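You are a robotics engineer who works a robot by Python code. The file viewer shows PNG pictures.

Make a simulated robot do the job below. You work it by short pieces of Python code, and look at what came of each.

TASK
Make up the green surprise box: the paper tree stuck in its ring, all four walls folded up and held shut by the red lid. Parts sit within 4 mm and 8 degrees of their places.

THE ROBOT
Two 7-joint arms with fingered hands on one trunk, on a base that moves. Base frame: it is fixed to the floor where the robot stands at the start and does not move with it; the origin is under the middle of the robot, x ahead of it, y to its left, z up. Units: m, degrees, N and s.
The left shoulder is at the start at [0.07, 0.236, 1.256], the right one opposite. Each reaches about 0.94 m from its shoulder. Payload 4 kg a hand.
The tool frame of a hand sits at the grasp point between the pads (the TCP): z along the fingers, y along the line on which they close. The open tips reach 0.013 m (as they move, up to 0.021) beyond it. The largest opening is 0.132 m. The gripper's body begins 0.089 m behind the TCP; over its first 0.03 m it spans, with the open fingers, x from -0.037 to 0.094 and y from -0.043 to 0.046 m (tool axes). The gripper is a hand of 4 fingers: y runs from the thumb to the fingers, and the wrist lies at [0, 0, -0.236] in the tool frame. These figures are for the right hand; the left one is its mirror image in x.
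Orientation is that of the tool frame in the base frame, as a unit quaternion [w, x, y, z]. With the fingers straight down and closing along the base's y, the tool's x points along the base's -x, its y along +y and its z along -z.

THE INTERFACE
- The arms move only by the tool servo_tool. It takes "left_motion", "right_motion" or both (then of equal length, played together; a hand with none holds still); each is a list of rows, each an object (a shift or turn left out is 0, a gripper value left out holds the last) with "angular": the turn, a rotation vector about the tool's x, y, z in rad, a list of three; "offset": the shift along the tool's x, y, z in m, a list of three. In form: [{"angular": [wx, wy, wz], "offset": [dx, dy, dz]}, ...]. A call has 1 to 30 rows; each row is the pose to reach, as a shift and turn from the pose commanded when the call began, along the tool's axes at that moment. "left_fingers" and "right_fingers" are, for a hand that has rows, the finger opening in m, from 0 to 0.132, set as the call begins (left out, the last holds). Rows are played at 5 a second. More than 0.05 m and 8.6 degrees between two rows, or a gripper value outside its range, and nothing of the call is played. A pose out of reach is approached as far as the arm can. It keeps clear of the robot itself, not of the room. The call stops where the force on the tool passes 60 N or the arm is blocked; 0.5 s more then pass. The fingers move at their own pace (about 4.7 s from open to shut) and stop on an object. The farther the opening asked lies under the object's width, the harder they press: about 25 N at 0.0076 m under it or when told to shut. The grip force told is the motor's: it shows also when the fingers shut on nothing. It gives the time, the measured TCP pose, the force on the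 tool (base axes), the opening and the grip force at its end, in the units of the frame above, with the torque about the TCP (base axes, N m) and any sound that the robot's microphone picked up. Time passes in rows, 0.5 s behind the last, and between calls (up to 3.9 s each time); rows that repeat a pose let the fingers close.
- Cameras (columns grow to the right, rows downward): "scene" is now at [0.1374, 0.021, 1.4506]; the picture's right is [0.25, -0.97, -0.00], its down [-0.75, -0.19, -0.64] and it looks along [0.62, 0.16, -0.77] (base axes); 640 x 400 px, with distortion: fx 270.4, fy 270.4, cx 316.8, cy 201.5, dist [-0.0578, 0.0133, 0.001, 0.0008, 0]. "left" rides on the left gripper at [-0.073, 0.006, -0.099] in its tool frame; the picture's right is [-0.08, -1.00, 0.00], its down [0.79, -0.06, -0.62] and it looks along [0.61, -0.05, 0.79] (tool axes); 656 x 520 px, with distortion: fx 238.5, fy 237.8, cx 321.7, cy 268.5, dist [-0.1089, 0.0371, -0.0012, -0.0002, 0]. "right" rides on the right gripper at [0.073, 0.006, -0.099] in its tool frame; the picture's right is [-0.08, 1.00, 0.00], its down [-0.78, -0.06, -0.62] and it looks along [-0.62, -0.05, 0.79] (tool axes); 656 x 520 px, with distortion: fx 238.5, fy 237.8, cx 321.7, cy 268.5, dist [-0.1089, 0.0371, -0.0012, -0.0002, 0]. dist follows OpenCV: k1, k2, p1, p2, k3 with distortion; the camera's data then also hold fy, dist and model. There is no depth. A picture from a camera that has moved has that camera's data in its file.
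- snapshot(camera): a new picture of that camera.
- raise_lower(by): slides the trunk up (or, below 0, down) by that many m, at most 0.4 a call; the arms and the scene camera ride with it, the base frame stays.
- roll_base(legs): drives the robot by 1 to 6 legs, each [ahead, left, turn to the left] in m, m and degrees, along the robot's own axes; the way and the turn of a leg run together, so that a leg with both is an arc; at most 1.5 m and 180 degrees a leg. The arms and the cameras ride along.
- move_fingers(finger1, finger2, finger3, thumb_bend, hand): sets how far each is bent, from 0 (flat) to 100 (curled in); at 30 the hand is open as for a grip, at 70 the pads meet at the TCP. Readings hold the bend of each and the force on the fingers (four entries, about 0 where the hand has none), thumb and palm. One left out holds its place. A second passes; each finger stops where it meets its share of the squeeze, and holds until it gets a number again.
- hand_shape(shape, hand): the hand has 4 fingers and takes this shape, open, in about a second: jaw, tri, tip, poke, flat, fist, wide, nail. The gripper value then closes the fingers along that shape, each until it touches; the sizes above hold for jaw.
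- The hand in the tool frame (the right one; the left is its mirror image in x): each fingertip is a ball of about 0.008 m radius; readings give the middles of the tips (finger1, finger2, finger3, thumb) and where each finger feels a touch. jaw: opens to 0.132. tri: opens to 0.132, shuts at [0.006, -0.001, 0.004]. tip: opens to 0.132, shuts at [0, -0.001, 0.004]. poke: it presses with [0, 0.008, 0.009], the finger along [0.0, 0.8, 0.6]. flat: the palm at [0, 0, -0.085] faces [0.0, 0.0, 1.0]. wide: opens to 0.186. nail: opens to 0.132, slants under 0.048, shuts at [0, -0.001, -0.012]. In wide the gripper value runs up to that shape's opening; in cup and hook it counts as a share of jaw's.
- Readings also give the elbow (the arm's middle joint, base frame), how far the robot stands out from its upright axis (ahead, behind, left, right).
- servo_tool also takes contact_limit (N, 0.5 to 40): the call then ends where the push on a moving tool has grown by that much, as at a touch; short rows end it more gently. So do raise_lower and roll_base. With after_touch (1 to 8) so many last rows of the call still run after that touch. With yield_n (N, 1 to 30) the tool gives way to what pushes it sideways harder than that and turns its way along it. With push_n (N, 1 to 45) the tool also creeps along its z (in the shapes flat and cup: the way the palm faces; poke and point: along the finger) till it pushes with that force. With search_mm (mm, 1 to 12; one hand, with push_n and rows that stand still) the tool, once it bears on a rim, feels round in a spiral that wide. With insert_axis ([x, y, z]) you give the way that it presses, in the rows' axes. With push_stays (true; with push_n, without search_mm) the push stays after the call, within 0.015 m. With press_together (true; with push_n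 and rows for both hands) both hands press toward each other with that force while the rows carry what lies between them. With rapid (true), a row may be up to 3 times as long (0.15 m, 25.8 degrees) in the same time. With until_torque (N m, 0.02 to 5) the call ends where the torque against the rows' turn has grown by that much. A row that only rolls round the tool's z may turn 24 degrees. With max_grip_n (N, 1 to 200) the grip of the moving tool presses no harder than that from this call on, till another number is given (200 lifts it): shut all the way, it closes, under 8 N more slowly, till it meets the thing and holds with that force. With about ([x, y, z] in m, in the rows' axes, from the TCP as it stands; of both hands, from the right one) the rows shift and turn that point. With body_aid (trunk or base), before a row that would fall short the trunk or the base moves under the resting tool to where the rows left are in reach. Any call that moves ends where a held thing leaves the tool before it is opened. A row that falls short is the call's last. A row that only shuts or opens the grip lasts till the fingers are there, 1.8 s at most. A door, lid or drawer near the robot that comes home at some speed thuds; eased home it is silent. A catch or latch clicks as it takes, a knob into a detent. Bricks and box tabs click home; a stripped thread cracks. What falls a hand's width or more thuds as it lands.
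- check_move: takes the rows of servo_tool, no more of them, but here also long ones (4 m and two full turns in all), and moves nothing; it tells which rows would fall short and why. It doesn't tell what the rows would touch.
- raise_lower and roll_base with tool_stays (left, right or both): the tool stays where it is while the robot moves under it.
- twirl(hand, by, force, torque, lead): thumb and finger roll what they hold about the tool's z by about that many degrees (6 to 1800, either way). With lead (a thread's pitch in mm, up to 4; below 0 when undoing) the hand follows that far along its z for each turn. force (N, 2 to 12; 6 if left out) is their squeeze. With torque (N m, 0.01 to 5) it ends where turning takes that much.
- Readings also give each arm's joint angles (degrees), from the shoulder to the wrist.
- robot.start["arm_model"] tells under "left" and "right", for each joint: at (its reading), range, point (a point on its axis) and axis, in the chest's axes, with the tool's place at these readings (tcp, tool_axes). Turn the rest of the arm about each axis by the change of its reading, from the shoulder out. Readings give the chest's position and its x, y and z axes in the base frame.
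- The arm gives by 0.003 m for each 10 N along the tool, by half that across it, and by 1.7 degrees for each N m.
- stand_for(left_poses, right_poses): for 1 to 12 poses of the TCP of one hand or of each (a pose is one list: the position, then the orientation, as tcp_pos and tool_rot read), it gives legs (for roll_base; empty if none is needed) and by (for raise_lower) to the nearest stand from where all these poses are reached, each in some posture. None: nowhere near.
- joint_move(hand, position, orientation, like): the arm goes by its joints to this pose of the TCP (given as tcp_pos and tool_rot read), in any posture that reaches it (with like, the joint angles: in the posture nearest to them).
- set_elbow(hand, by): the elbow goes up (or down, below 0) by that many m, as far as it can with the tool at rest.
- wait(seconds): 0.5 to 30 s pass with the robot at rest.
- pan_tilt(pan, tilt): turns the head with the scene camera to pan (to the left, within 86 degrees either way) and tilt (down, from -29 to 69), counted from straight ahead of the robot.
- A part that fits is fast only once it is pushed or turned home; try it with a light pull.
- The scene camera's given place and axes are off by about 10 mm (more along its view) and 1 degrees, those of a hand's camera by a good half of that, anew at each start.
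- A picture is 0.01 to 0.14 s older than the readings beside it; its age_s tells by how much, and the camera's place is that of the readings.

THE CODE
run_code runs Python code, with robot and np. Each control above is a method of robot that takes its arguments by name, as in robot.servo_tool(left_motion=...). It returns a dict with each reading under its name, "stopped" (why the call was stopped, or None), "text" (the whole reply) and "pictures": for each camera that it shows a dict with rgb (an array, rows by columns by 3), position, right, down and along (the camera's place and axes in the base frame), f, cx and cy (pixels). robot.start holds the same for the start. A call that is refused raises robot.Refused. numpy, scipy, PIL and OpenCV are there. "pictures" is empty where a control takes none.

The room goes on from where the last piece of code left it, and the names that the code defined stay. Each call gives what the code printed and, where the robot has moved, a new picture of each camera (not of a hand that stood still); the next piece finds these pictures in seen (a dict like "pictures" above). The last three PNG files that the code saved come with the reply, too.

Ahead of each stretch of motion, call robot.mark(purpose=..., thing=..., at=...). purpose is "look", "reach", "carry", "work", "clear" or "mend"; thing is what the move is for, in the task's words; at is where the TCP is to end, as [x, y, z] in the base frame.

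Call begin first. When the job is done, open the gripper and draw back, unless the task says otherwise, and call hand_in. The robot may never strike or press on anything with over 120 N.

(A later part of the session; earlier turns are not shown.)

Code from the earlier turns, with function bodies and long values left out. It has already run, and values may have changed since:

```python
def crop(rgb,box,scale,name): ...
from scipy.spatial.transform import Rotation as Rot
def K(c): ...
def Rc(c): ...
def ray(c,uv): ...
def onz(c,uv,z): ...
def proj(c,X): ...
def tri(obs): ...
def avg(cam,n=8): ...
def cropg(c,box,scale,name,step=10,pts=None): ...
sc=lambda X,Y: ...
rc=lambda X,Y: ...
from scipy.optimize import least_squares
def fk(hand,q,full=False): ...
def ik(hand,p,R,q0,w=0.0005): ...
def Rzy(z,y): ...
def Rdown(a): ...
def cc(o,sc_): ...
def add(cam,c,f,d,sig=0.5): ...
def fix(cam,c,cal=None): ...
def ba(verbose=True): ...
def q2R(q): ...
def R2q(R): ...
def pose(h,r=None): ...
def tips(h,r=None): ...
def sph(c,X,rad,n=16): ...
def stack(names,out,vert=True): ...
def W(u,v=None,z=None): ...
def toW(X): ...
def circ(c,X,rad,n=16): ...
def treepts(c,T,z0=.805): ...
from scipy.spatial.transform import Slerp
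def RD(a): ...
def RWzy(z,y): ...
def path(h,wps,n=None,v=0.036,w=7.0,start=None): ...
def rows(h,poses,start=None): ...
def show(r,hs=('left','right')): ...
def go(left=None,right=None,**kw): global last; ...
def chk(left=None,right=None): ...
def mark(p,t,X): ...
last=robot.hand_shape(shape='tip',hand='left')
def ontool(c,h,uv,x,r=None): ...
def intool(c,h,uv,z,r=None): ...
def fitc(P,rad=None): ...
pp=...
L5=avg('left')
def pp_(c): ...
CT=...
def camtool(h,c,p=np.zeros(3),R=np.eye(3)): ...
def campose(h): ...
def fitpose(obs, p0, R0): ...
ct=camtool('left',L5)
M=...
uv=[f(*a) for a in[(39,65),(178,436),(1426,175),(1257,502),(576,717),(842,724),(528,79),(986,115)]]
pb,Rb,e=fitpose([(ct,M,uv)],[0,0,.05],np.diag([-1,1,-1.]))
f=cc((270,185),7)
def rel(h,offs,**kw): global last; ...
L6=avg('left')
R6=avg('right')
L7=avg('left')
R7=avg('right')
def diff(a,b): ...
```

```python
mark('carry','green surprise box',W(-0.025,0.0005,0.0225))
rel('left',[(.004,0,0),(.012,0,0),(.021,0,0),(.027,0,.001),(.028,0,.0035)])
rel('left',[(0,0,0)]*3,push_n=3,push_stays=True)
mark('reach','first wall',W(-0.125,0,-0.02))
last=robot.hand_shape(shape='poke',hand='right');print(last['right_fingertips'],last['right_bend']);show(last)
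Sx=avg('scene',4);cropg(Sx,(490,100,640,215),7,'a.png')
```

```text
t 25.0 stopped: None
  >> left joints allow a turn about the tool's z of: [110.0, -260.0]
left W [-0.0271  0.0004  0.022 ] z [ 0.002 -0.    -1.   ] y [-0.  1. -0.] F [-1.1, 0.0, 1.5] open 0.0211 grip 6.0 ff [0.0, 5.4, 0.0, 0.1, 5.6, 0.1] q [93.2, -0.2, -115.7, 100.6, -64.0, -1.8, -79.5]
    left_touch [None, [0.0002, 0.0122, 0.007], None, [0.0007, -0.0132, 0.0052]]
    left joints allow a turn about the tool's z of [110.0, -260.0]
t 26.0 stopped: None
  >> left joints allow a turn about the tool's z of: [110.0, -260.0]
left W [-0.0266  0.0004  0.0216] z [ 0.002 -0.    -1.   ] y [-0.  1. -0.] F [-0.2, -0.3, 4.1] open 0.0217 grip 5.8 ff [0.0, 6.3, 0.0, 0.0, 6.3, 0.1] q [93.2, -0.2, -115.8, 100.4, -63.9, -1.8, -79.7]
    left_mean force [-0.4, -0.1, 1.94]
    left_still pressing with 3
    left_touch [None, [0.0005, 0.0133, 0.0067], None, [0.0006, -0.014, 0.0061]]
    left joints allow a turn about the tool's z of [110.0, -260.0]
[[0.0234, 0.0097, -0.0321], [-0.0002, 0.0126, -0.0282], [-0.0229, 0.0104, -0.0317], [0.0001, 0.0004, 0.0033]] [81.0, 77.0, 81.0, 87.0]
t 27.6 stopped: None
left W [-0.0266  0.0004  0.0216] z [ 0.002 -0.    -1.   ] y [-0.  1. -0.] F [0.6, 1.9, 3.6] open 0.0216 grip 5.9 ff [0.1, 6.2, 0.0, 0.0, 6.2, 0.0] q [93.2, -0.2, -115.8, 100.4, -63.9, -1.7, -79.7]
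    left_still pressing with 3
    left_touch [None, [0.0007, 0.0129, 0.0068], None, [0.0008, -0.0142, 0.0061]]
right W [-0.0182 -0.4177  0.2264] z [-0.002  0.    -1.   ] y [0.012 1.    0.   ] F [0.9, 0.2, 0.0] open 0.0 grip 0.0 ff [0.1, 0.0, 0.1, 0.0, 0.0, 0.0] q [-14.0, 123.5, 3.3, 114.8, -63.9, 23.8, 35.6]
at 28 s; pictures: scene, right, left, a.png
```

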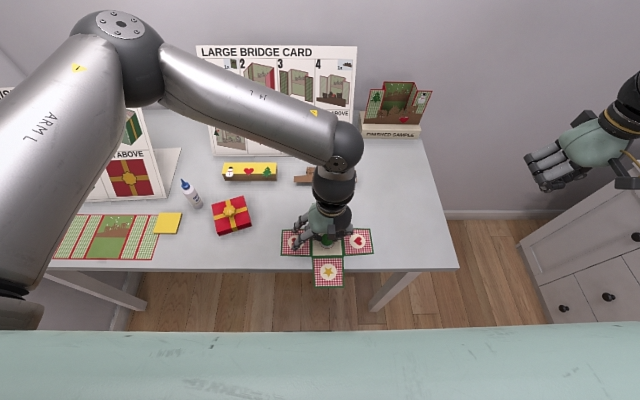

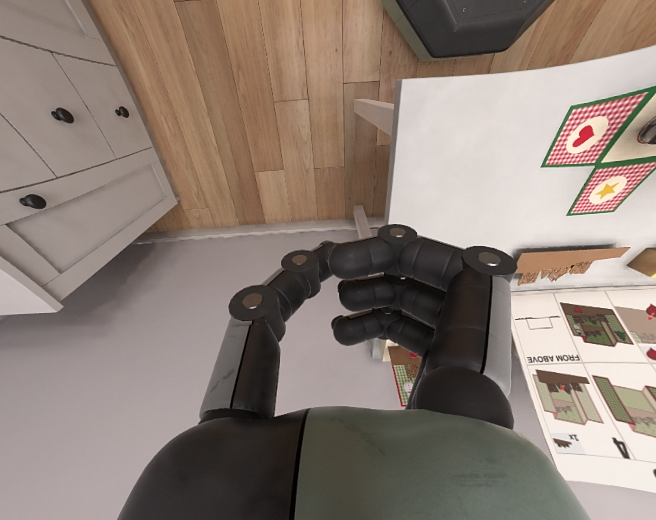

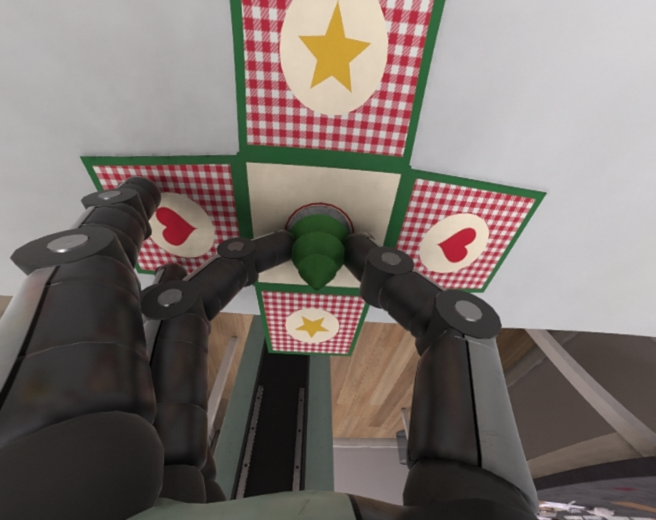

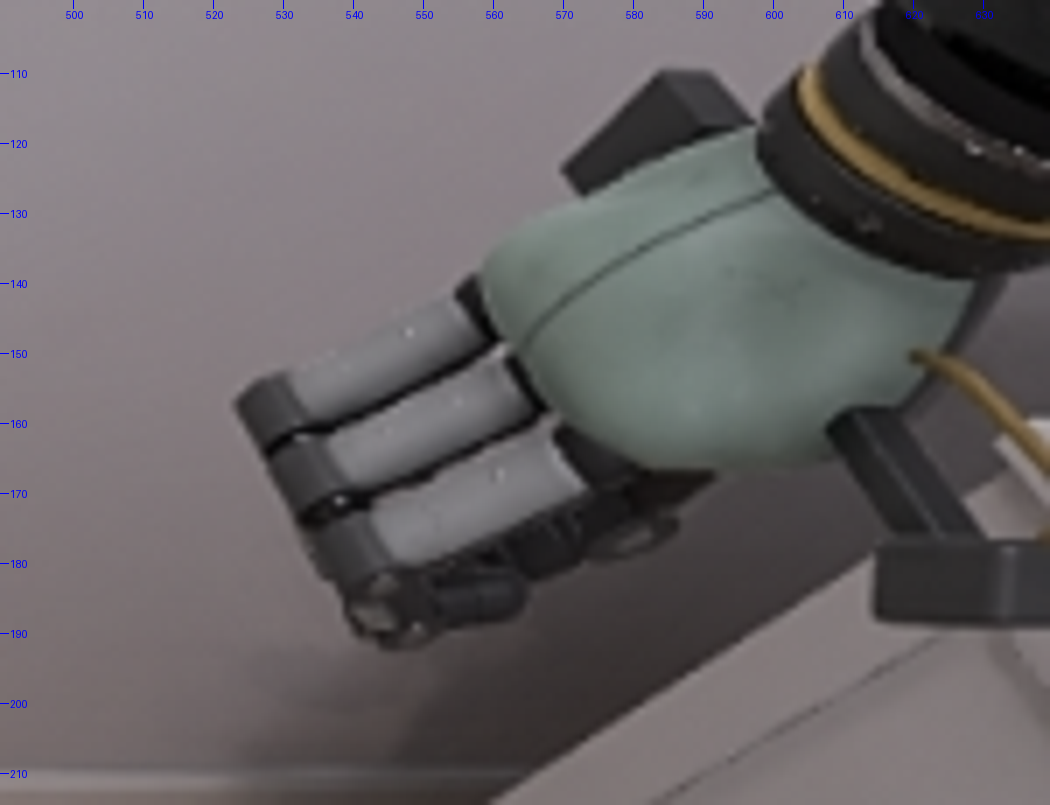

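```python
def RF(az,tilt=0,up=True):
    a=np.radians(az);t=np.radians(tilt);z=[np.cos(a)*np.cos(t),np.sin(a)*np.cos(t),-np.sin(t)];y=np.array([np.sin(a),-np.cos(a),0])*(1 if up else -1)
    return RWzy(z,y)
def tochest(p,R):
    C=np.array(last['chest axes']).T;return C.T@(p-np.array(last['chest position'])),C.T@R
for up in (True,False):
  for az,tl in((70,10),(60,10)):
    R=RF(az,tl,up);tip=np.array([0,.089 if up else -.089,-.002])
    q=np.array(last['right_joint angles'])
    P1=W(-0.175,-0.02,-0.015)-R@tip
    pl=path('right',[(P1,R)])
    for p_,R_ in pl: q,e=ik('right',*tochest(p_,R_),q)
    print(up,az,tl,len(pl),toW(P1).round(3),q.round(0),round(e,4))
    P2=W(-0.06,0,0.06)-R@tip
    q,e=ik('right',*tochest(P2,R),q);print('   ',q.round(0),round(e,4))
    chk(right=pl+[(P2,R)])
```

```text
True 70 10 21 [-0.258  0.012 -0.015] [-12.  61. -74. 115.  12.  25.  99.] 0.0
    [ -6.  61. -59. 125.  -1.  13. 111.] 0.0
every row is in reach
right fingertips at the last pose, as now bent (base frame): [[0.519, -0.096, 0.888], [0.522, -0.096, 0.865], [0.518, -0.104, 0.843], [0.512, -0.063, 0.859]]
True 60 10 22 [-0.251  0.026 -0.015] [-15.  56. -78. 115.  25.  21.  99.] 0.0
    [ -6.  57. -67. 126.  14.   6. 108.] 0.0
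every row is in reach
right fingertips at the last pose, as now bent (base frame): [[0.517, -0.081, 0.888], [0.52, -0.082, 0.865], [0.515, -0.089, 0.843], [0.515, -0.048, 0.859]]
False 70 10 18 [-0.258  0.012 -0.015] [ 111.  145. -145.  142.  -64.   19.  -78.] 0.1862
    [ 129.  145. -145.  142.  -67.   21.  -63.] 0.1786
right hand would fall short: row 7, 8, 9, 10, 11, 12, 13, 14, 15, 16, 17, 18, 19 (row 7: joint 4 at its end (1 is at the shoulder); short by 0.032 m and 6.0 degrees; another posture of the arm reaches the last pose; with body_aid the robot looks for a place from which the rows are in reach)
right fingertips at the last pose, as now bent (base frame): [[0.498, -0.102, 0.843], [0.496, -0.094, 0.865], [0.499, -0.094, 0.888], [0.512, -0.063, 0.859]]
False 60 10 18 [-0.251  0.026 -0.015] [ 109.  145. -145.  142.  -60.   19.  -75.] 0.202
    [ 127.  145. -145.  142.  -64.   20.  -60.] 0.195
right hand would fall short: row 6, 7, 8, 9, 10, 11, 12, 13, 14, 15, 16, 17, 18, 19 (row 6: joint 4 at its end (1 is at the shoulder); short by 0.019 m and 3.0 degrees; another posture of the arm reaches the last pose; with body_aid the robot looks for a place from which the rows are in reach)
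right fingertips at the last pose, as now bent (base frame): [[0.495, -0.084, 0.843], [0.494, -0.075, 0.865], [0.497, -0.076, 0.888], [0.515, -0.048, 0.859]]
at 28 s; pictures: scene
```

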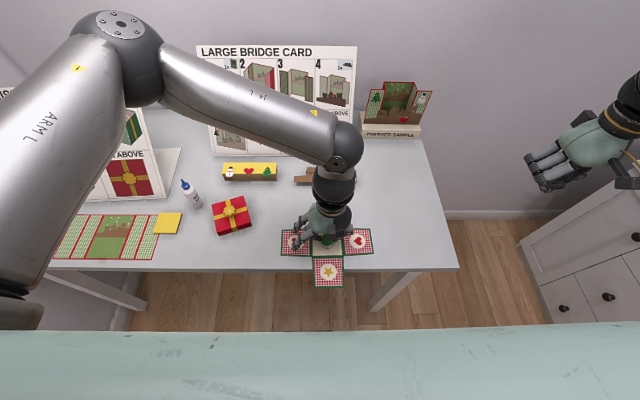

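```python
RFo=RF(65,10)
mark('reach','first wall',W(-0.125,0.0,-0.017)-RFo@np.array([0,.089,-.002]))
last=robot.move_fingers(hand='right',finger2=15);print(last['right_fingertips'],last['right_bend'])
TIP=np.array(last['right_fingertips'][1]);TIP[0]=0
def ft(u,v,z,R=None):
    R=RFo if R is None else R
    return (W(u,v,z)-R@TIP,R)
p0,R0_=pose('right');Rm=Slerp([0,1],Rot.from_matrix([R0_,RFo]))
pl=path('right',[(W(-0.18,-0.23,0.13),Rm(.5).as_matrix()),(ft(-0.168,-0.035,-0.010)[0],Rm(.96).as_matrix()),ft(-0.160,-0.01,-0.018)])
print(len(pl));chk(right=pl)
print(np.array([toW(p+R@TIP) for p,R in pl]).round(3)[::2])
go(right=pl);print(toW(tips('right')[1]).round(4));show(last,['left'])
```

```text
[[0.0227, 0.0105, -0.0336], [-0.0002, 0.0376, -0.0047], [-0.0233, 0.0109, -0.0331], [0.0002, 0.0026, 0.0019]] [81.0, 54.0, 81.0, 91.0]
21
every row is in reach
right fingertips at the last pose, as now bent (base frame): [[0.475, -0.131, 0.81], [0.506, -0.112, 0.783], [0.474, -0.138, 0.765], [0.472, -0.099, 0.782]]
[[-0.027 -0.374  0.229]
 [-0.061 -0.343  0.219]
 [-0.094 -0.309  0.205]
 [-0.121 -0.274  0.187]
 [-0.141 -0.24   0.165]
 [-0.153 -0.206  0.141]
 [-0.163 -0.171  0.109]
 [-0.171 -0.132  0.071]
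 [-0.174 -0.089  0.033]
 [-0.169 -0.043 -0.002]
 [-0.16  -0.01  -0.018]]
t 34.5 stopped: None
  >> right joints allow a turn about the tool's z of: [70.0, -290.0]
right W [-0.1911  0.0118 -0.0172] z [ 0.415  0.894 -0.17 ] y [ 0.907 -0.422 -0.003] F [0.7, 0.1, -0.1] open 0.0271 grip 0.0 ff [0.0, 0.0, 0.0, 0.0, 0.0, 0.0] q [-2.4, 59.0, -79.6, 113.3, 18.8, 21.9, 107.3]
    right joints allow a turn about the tool's z of [70.0, -290.0]
[-0.1108 -0.0288 -0.0164]
t 34.5 stopped: None
  >> right joints allow a turn about the tool's z of: [70.0, -290.0]
left W [-0.0267  0.0005  0.0217] z [ 0.002  0.002 -1.   ] y [-0.     1.     0.002] F [0.2, -0.1, 2.8] open 0.0216 grip 5.9 ff [0.0, 5.9, 0.0, 0.0, 6.0, 0.0] q [93.2, -0.3, -115.8, 100.2, -63.9, -1.6, -79.8]
    left_still pressing with 3
    left_touch [None, [0.0017, 0.0126, 0.0065], None, [0.001, -0.0136, 0.0054]]
at 34 s; pictures: scene, right
```

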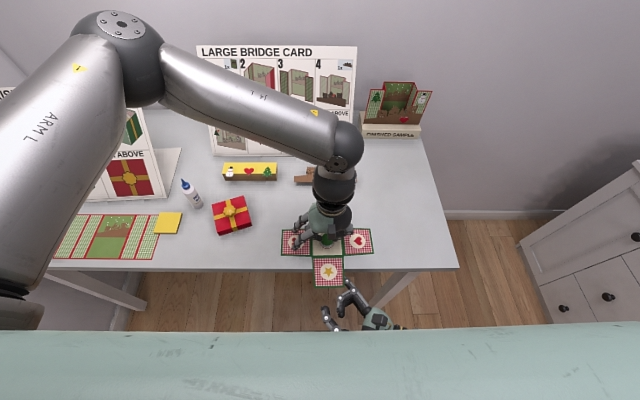

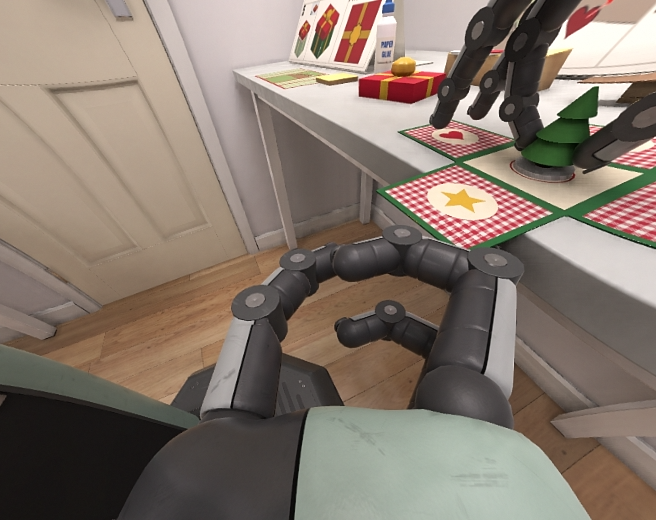

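```python
print(last['right_fingertips'],last['right_bend'])
TIP=np.array(last['right_fingertips'][1]);TIP[0]=0
assert TIP[1]>.08
HU=-0.0685
def arc(th,v=0.0,r=0.060,off=0.009,hu=None):
    t=np.radians(th);hu=HU if hu is None else hu
    return ft(hu-r*np.cos(t)-off*np.sin(t),v,r*np.sin(t)-off*np.cos(t))
mark('work','first wall',arc(95)[0])
pl=[ft(-0.116,-0.022,-0.016),ft(-0.125,-0.008,-0.014)]+[arc(t) for t in (2,10,20,31,42,53,64,74,83,90,94,95)]
go(right=pl);print(toW(tips('right')[1]).round(4));show(last,['left'])
```

```text
[[0.0227, 0.0105, -0.0336], [0.0005, 0.09, -0.0031], [-0.0233, 0.0109, -0.0331], [0.0002, 0.0026, 0.0019]] [81.0, 15.0, 81.0, 91.0]
t 37.4 stopped: None
  >> right joints allow a turn about the tool's z of: [60.0, -280.0]
right W [-0.1532  0.0412  0.0595] z [ 0.416  0.892 -0.177] y [ 0.906 -0.423 -0.001] F [-0.7, 0.4, -0.5] open 0.0271 grip 0.4 ff [0.1, 0.1, 0.0, 0.0, 0.0, 0.0] q [2.7, 61.8, -77.4, 127.0, 15.1, 8.8, 109.6]
    right joints allow a turn about the tool's z of [60.0, -280.0]
[-0.0728  0.0005  0.0604]
t 37.4 stopped: None
  >> right joints allow a turn about the tool's z of: [60.0, -280.0]
left W [-0.0267  0.0005  0.0217] z [ 0.002 -0.    -1.   ] y [-0.  1. -0.] F [0.3, 0.0, 2.6] open 0.0216 grip 6.0 ff [0.0, 6.0, 0.0, 0.0, 5.9, 0.0] q [93.1, -0.3, -115.8, 100.2, -63.9, -1.7, -79.8]
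    left_still pressing with 3
    left_touch [None, [0.0013, 0.013, 0.0074], None, [0.0008, -0.0139, 0.0056]]
at 37 s; pictures: scene, right
```

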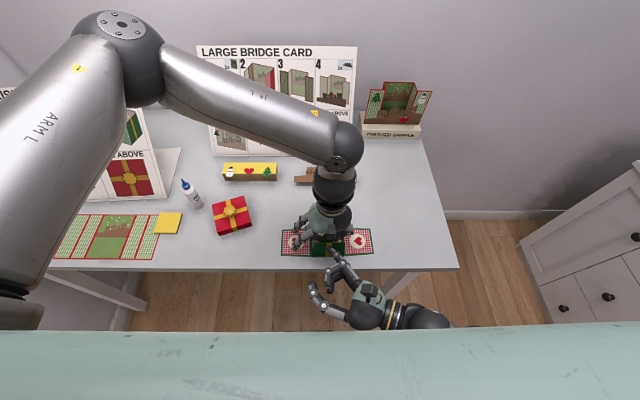

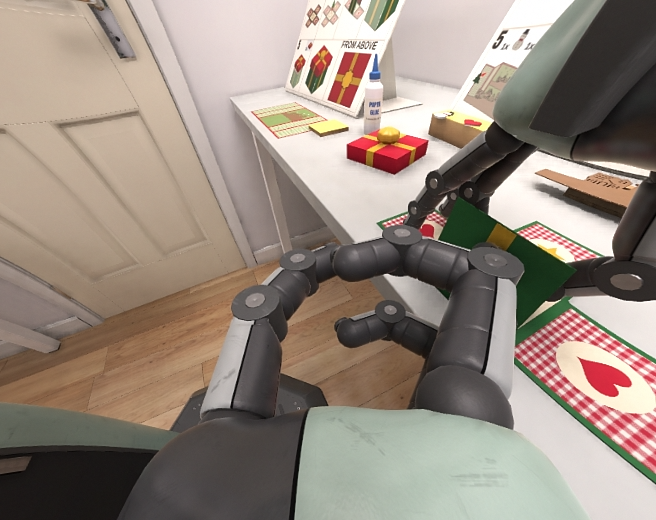

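```python
La=avg('left',4);Ra=avg('right',4);sta=last
mark('clear','first wall',arc(72)[0])
go(right=[arc(t) for t in (92,85,77,72)])
Lb=avg('left',4);Rb_=avg('right',4);stb=last
cropg(La,(200,230,440,450),3.5,'t1.png',step=20);cropg(Lb,(200,230,440,450),3.5,'t2.png',step=20);stack(['t1.png','t2.png'],'a.png',False)
cropg(Ra,(420,170,640,370),3.8,'t1.png',step=20);cropg(Rb_,(420,170,640,370),3.8,'t2.png',step=20);stack(['t1.png','t2.png'],'b.png',False)
```

```text
t 38.7 stopped: None
  >> right joints allow a turn about the tool's z of: [60.0, -280.0]
right W [-0.1765  0.0394  0.0534] z [ 0.417  0.892 -0.176] y [ 0.906 -0.423  0.006] F [-0.1, 0.5, -0.3] open 0.0271 grip 0.0 ff [0.0, 0.1, 0.1, 0.1, 0.1, 0.1] q [-0.2, 61.8, -78.8, 126.9, 17.0, 10.4, 106.1]
    right joints allow a turn about the tool's z of [60.0, -280.0]
at 39 s; pictures: scene, right, a.png, b.png
```

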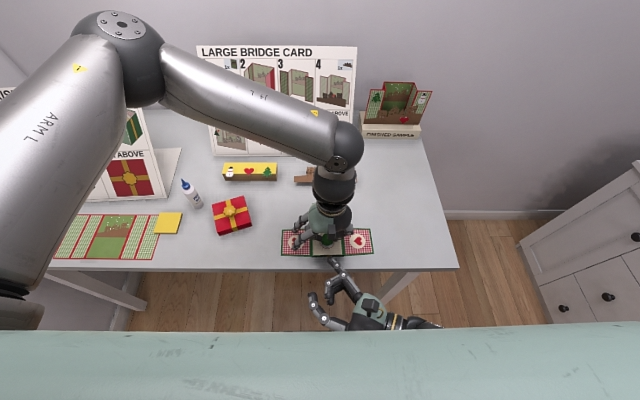

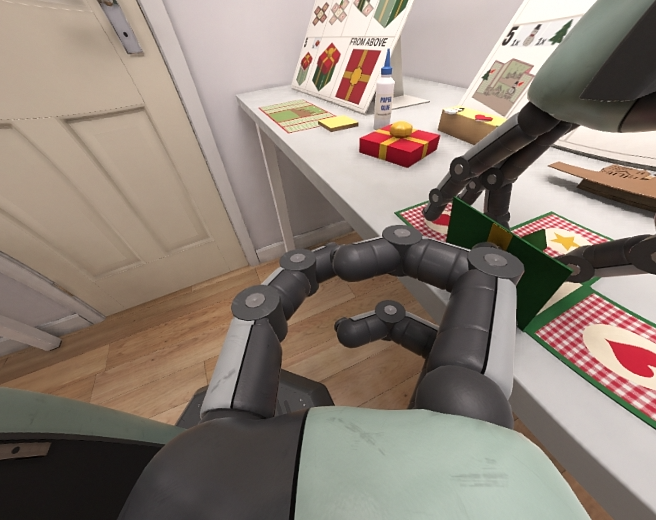

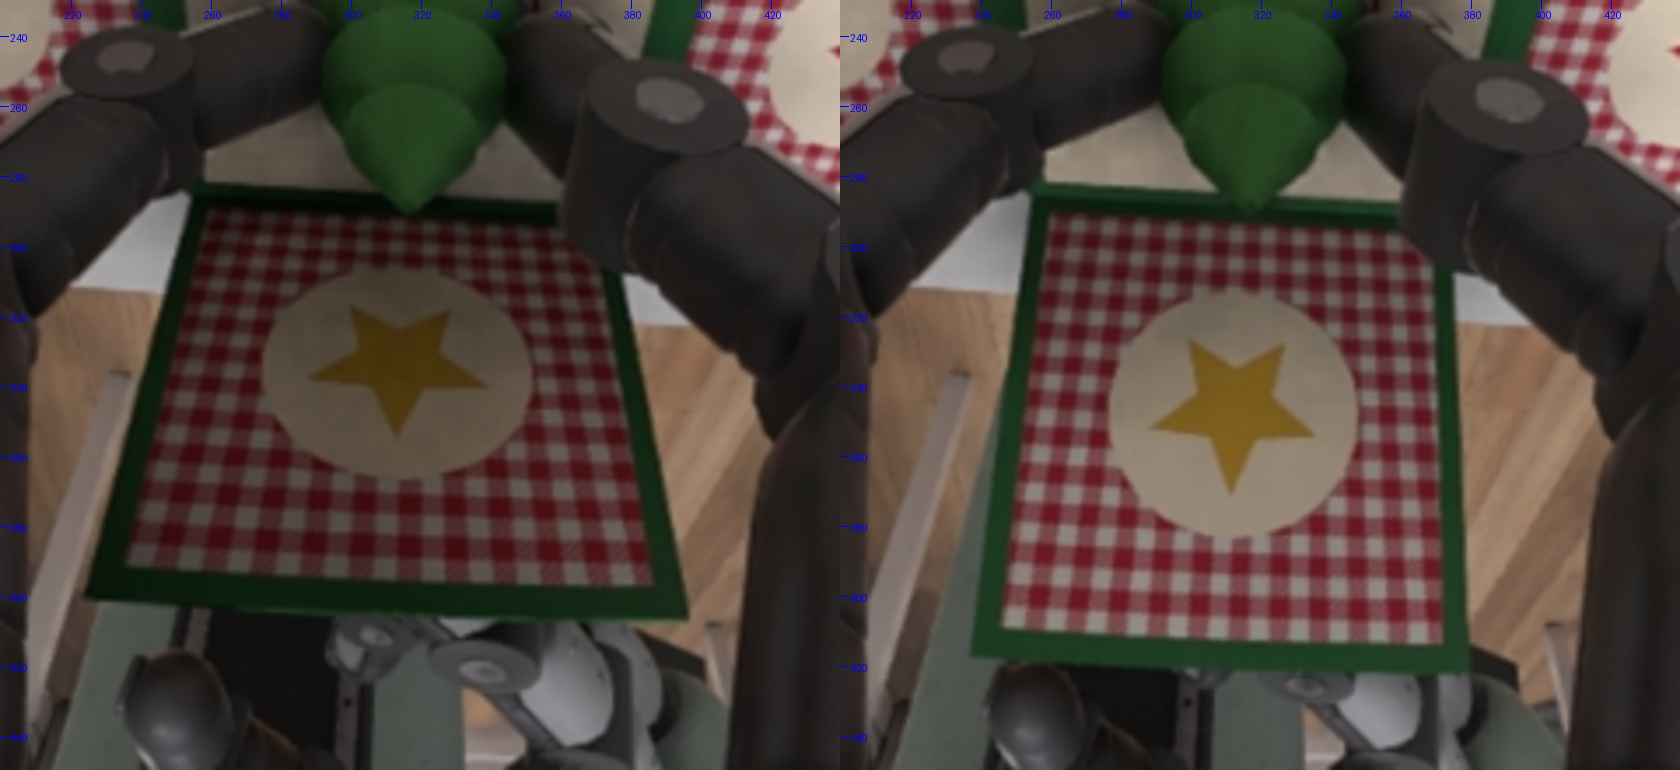

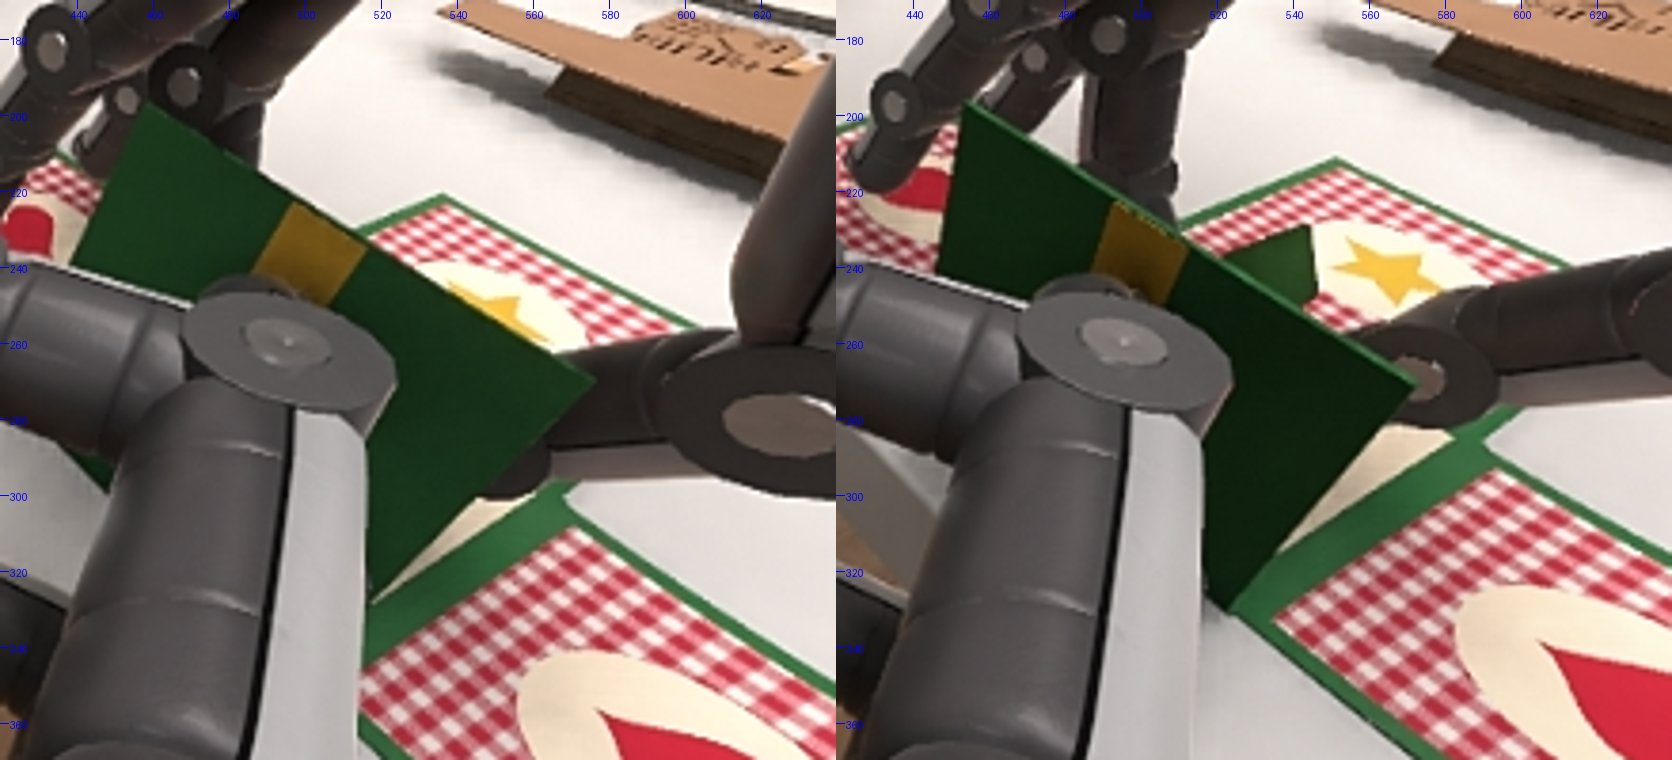

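```python
# box model: wall k lies toward angle k*90 deg in the box frame (0 far, 1 left, 2 near, 3 right at the start)
def wpt(k,th,r,t,n=0.):
    a=np.radians(th);q=np.array([.04+r*np.cos(a)+n*np.sin(a),t,r*np.sin(a)-n*np.cos(a)]);return Rot.from_euler('z',90*k,degrees=True).apply(q)
WL=.075;WT=.035
def wire(ths,n=6):
    P=[]
    for k,th in enumerate(ths):
        C=[wpt(k,th,0,-.039),wpt(k,th,WL,-WT),wpt(k,th,WL,WT),wpt(k,th,0,.039)]
        for a,b in zip(C,C[1:]): P+=list(np.linspace(a,b,n))
    return np.array(P)
def wallang(c,pb,Rb,k,uvs,ts=(-WT,WT),r=WL,x0=85):
    rr=least_squares(lambda x:(proj(c,[pb+Rb@wpt(k,x[0],r,t) for t in ts])-np.array(uvs)).ravel(),[x0]);return rr.x[0].round(1),rr.fun.round(1)
cropg(Lb,(70,140,570,310),3.5,'a.png',step=20)
ct=camtool('left',Lb)
M=[(.035,.115,0),(.035,-.115,0),(-.035,-.115,0),(.0365,.0365,0),(.0365,-.0365,0),(-.0365,.0365,0)]
uv=[(79.5,156.5),(546.5,192),(484,292),(246,161.5),(401.5,173.5),(258.3,281.3)]
pb,Rb,e=fitpose([(ct,M,uv)],[0,0,.02],np.diag([-1,1,-1.]));print(pb.round(4),Rb.round(3),e)
f=cc((200,230),3.5)
print(wallang(ct,pb,Rb,2,[f(84,597),f(690,617)]),wallang(ct,pb,Rb,2,[f(970-840,656),f(1470-840,673)]))
print(toW(tips('right')[1]))
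```

```text
[ 0.0027 -0.0007  0.0213] [[-1.     0.001 -0.   ]
 [ 0.001  1.    -0.004]
 [ 0.    -0.004 -1.   ]] [ 0.4  0.   0.2  0.2 -0.8 -0.3 -0.7 -0.3  0.7 -0.4 -0.1  0.8]
(np.float64(94.6), array([0.4, 0.6, 2.3, 0.5])) (np.float64(72.5), array([1.1, 1.9, 1.2, 1.2]))
[-0.09620213 -0.0013617   0.05495344]
at 39 s; pictures: a.png
```

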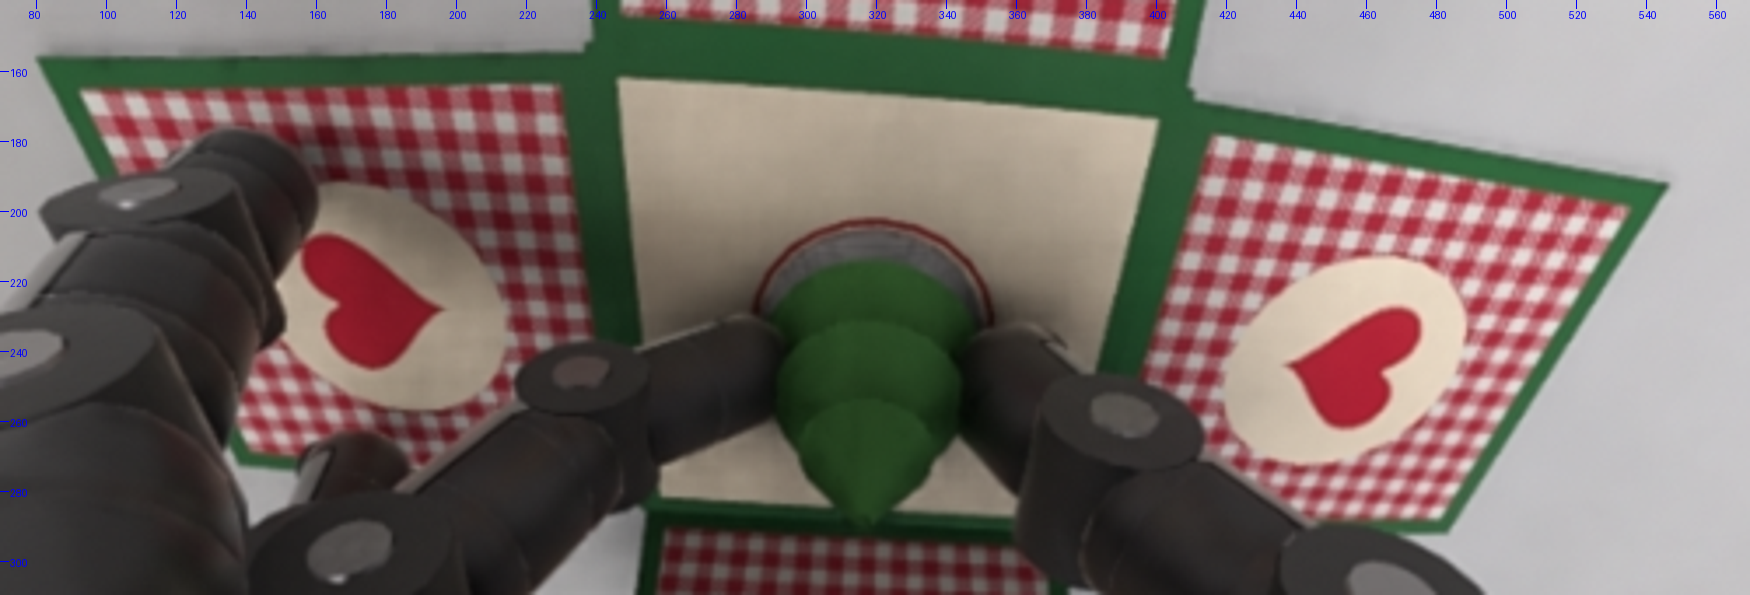

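```python
mark('clear','first wall',arc(40)[0])
go(right=[arc(t) for t in (68,58,48,40)])
Lc=avg('left',4);Rc_=avg('right',4);stc=last
cropg(Lc,(200,230,440,450),3.5,'t1.png',step=20);cropg(Rc_,(420,150,656,370),3.5,'t2.png',step=20);stack(['t1.png','t2.png'],'a.png',False)
```

```text
t 40.5 stopped: None
  >> right joints allow a turn about the tool's z of: [70.0, -280.0]
right W [-0.2     0.0418  0.0296] z [ 0.415  0.894 -0.17 ] y [ 0.907 -0.422 -0.003] F [0.2, 0.2, 1.2] open 0.0271 grip 0.1 ff [0.0, 0.0, 0.1, 0.0, 0.1, 0.0] q [-3.0, 59.9, -80.2, 123.1, 18.6, 13.7, 103.7]
    right joints allow a turn about the tool's z of [70.0, -280.0]
at 41 s; pictures: scene, right, a.png
```

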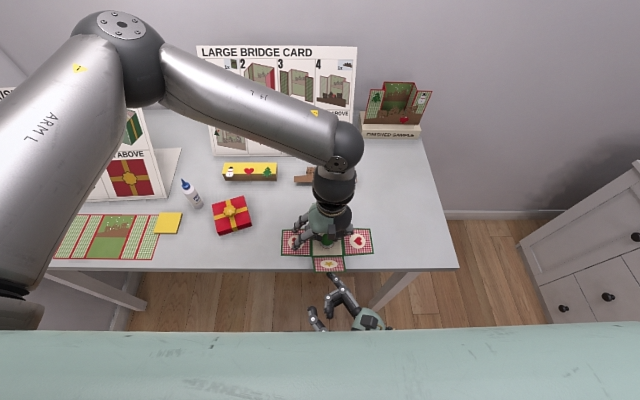

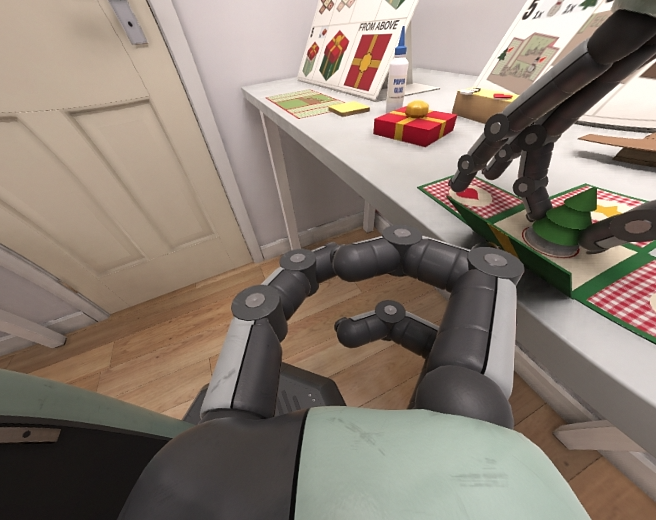

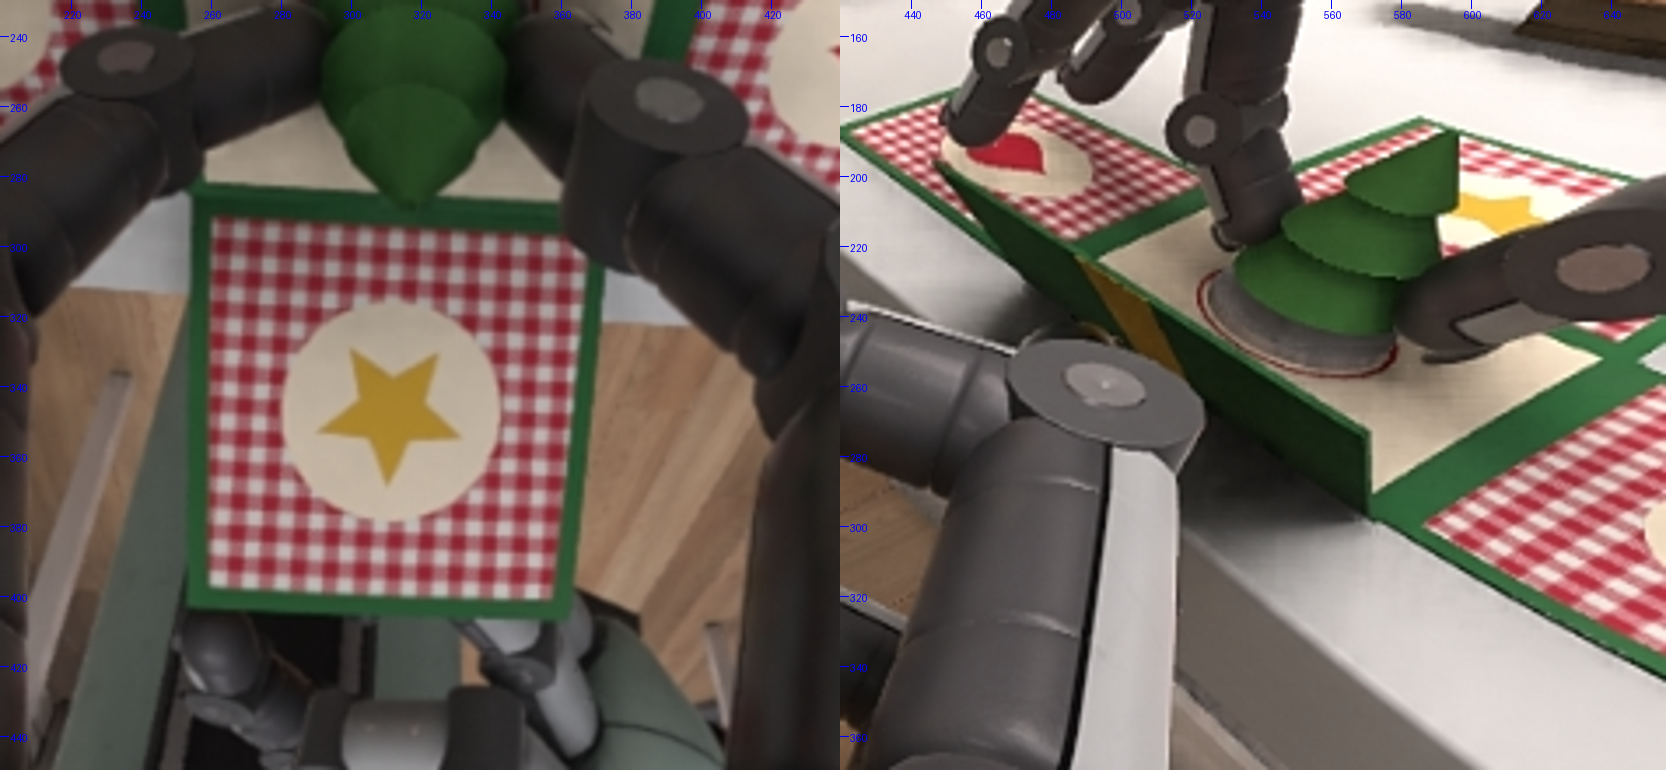

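```python
f=cc((200,230),3.5)
print(wallang(ct,pb,Rb,2,[f(187,607),f(570,620)]))
print(toW(tips('right')[1]))
c=camtool('right',Rc_,*pose('right'));pl_,Rl_=pose('left');f=cc((420,150),3.5)
print(wallang(c,pl_+Rl_@pb,Rl_@Rb,2,[f(937-840,158),f(1371-840,431)],x0=45))
cropg(c,(440,185,580,305),9,'a.png',pts=np.vstack([proj(c,pl_+(pb+wire([0,0,41,0])@Rb.T)@Rl_.T),sph(c,tips('right')[1],.008)]))
```

```text
(np.float64(42.5), array([1.3, 0.2, 0.6, 0.1]))
[-0.11961684  0.00110369  0.03035998]
(np.float64(44.1), array([-0.2,  0.7,  3.2,  3.7]))
at 41 s; pictures: a.png
```

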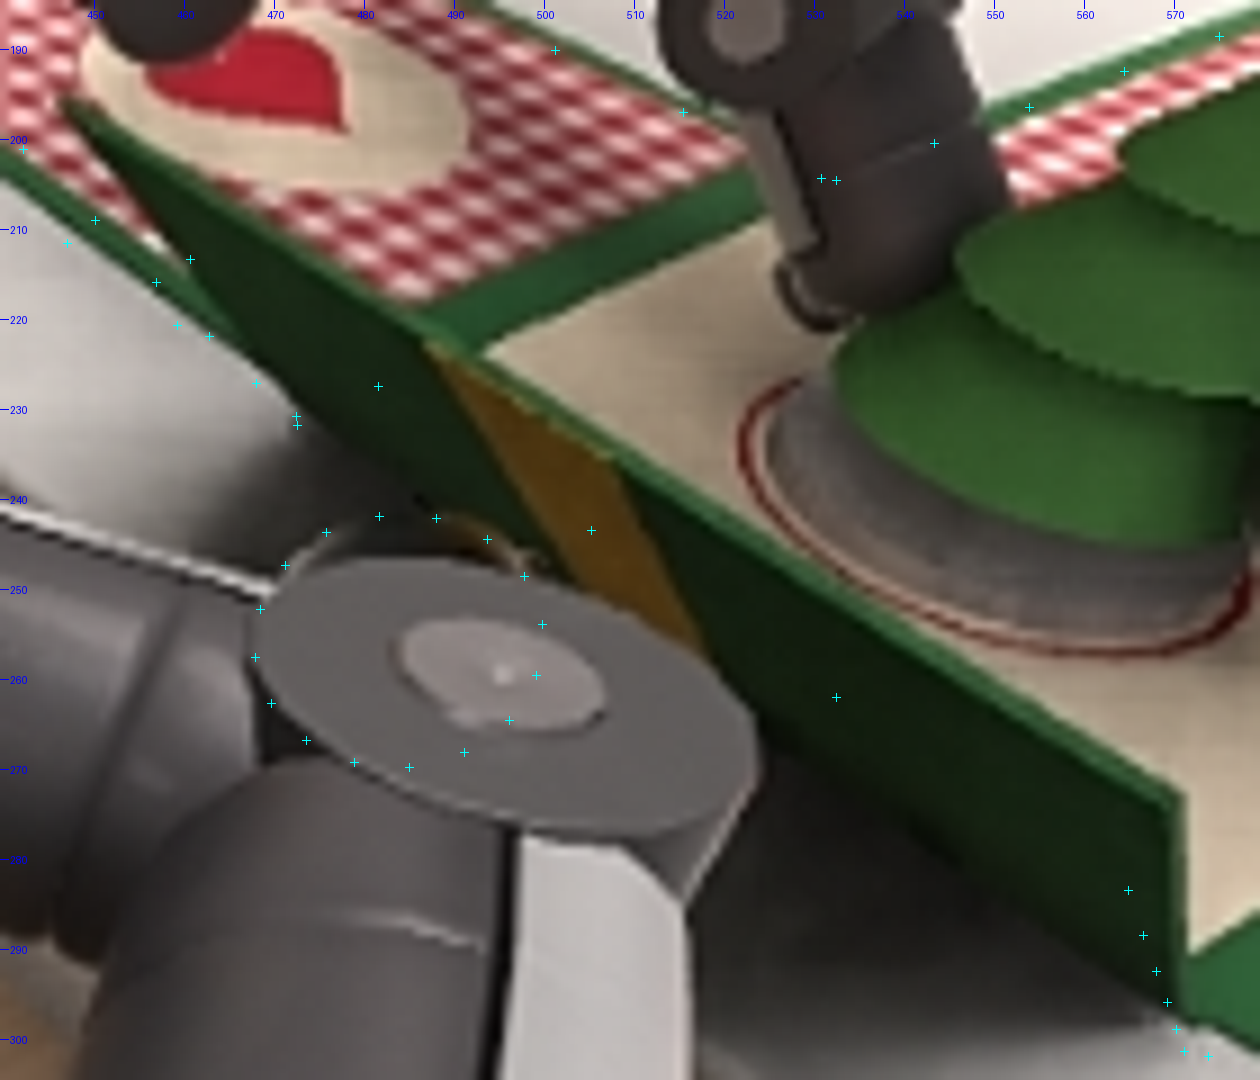

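```python
HU=-0.069
mark('work','first wall',arc(123)[0])
pl=[arc(t) for t in (46,58,72,86,99,110,118,122,123)]+[arc(123)]*15
chk(right=pl)
go(right=pl);show(last,['left'])
Ld=avg('left',4);Rd=avg('right',4);std=last
mark('clear','first wall',arc(55)[0])
go(right=[arc(t) for t in (120,112,100,88,76,66,58,55)])
Le=avg('left',4);Re=avg('right',4);ste=last
cropg(Ld,(200,230,440,450),3.5,'t1.png',step=20);cropg(Le,(200,230,440,450),3.5,'t2.png',step=20);stack(['t1.png','t2.png'],'a.png',False)
cropg(Rd,(420,170,640,370),3.8,'t1.png',step=20);cropg(Re,(420,170,640,370),3.8,'t2.png',step=20);stack(['t1.png','t2.png'],'b.png',False)
```

```text
every row is in reach
right fingertips at the last pose, as now bent (base frame): [[0.533, -0.085, 0.885], [0.616, -0.074, 0.857], [0.532, -0.093, 0.839], [0.53, -0.053, 0.856]]
t 45.8 stopped: None
  >> right joints allow a turn about the tool's z of: [60.0, -290.0]
right W [-0.1239  0.0399  0.0566] z [ 0.417  0.892 -0.172] y [ 0.906 -0.424 -0.003] F [-1.7, 0.8, 0.9] open 0.0271 grip 0.5 ff [0.0, 1.5, 0.0, 0.0, 0.0, 0.0] q [6.1, 60.5, -76.0, 124.4, 13.1, 9.2, 113.5]
    right_mean force [-2.59, -0.51, 1.26]
    right_touch [None, [-0.0049, 0.0942, 0.0036], None, None]
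    right joints allow a turn about the tool's z of [60.0, -290.0]
t 45.8 stopped: None
  >> right joints allow a turn about the tool's z of: [60.0, -290.0]
left W [-0.0259  0.0009  0.0218] z [ 0.  0. -1.] y [-0.  1.  0.] F [1.6, 0.7, 3.9] open 0.0216 grip 6.0 ff [0.0, 7.0, 0.1, 0.1, 7.0, 0.1] q [93.1, -0.5, -115.8, 99.9, -64.0, -1.5, -79.8]
    left_mean force [2.23, 0.9, 2.39]
    left_still pressing with 3
    left_touch [None, [-0.0002, 0.013, 0.007], None, [0.0013, -0.0134, 0.0059]]
t 47.8 stopped: None
  >> right joints allow a turn about the tool's z of: [70.0, -280.0]
right W [-0.1906  0.0412  0.0424] z [ 0.42   0.891 -0.171] y [ 0.905 -0.425  0.008] F [0.2, -0.2, -0.1] open 0.0271 grip 0.1 ff [0.1, 0.0, 0.0, 0.0, 0.1, 0.0] q [-1.8, 60.9, -79.7, 125.5, 18.0, 11.7, 104.1]
    right joints allow a turn about the tool's z of [70.0, -280.0]
at 48 s; pictures: scene, right, a.png, b.png
```

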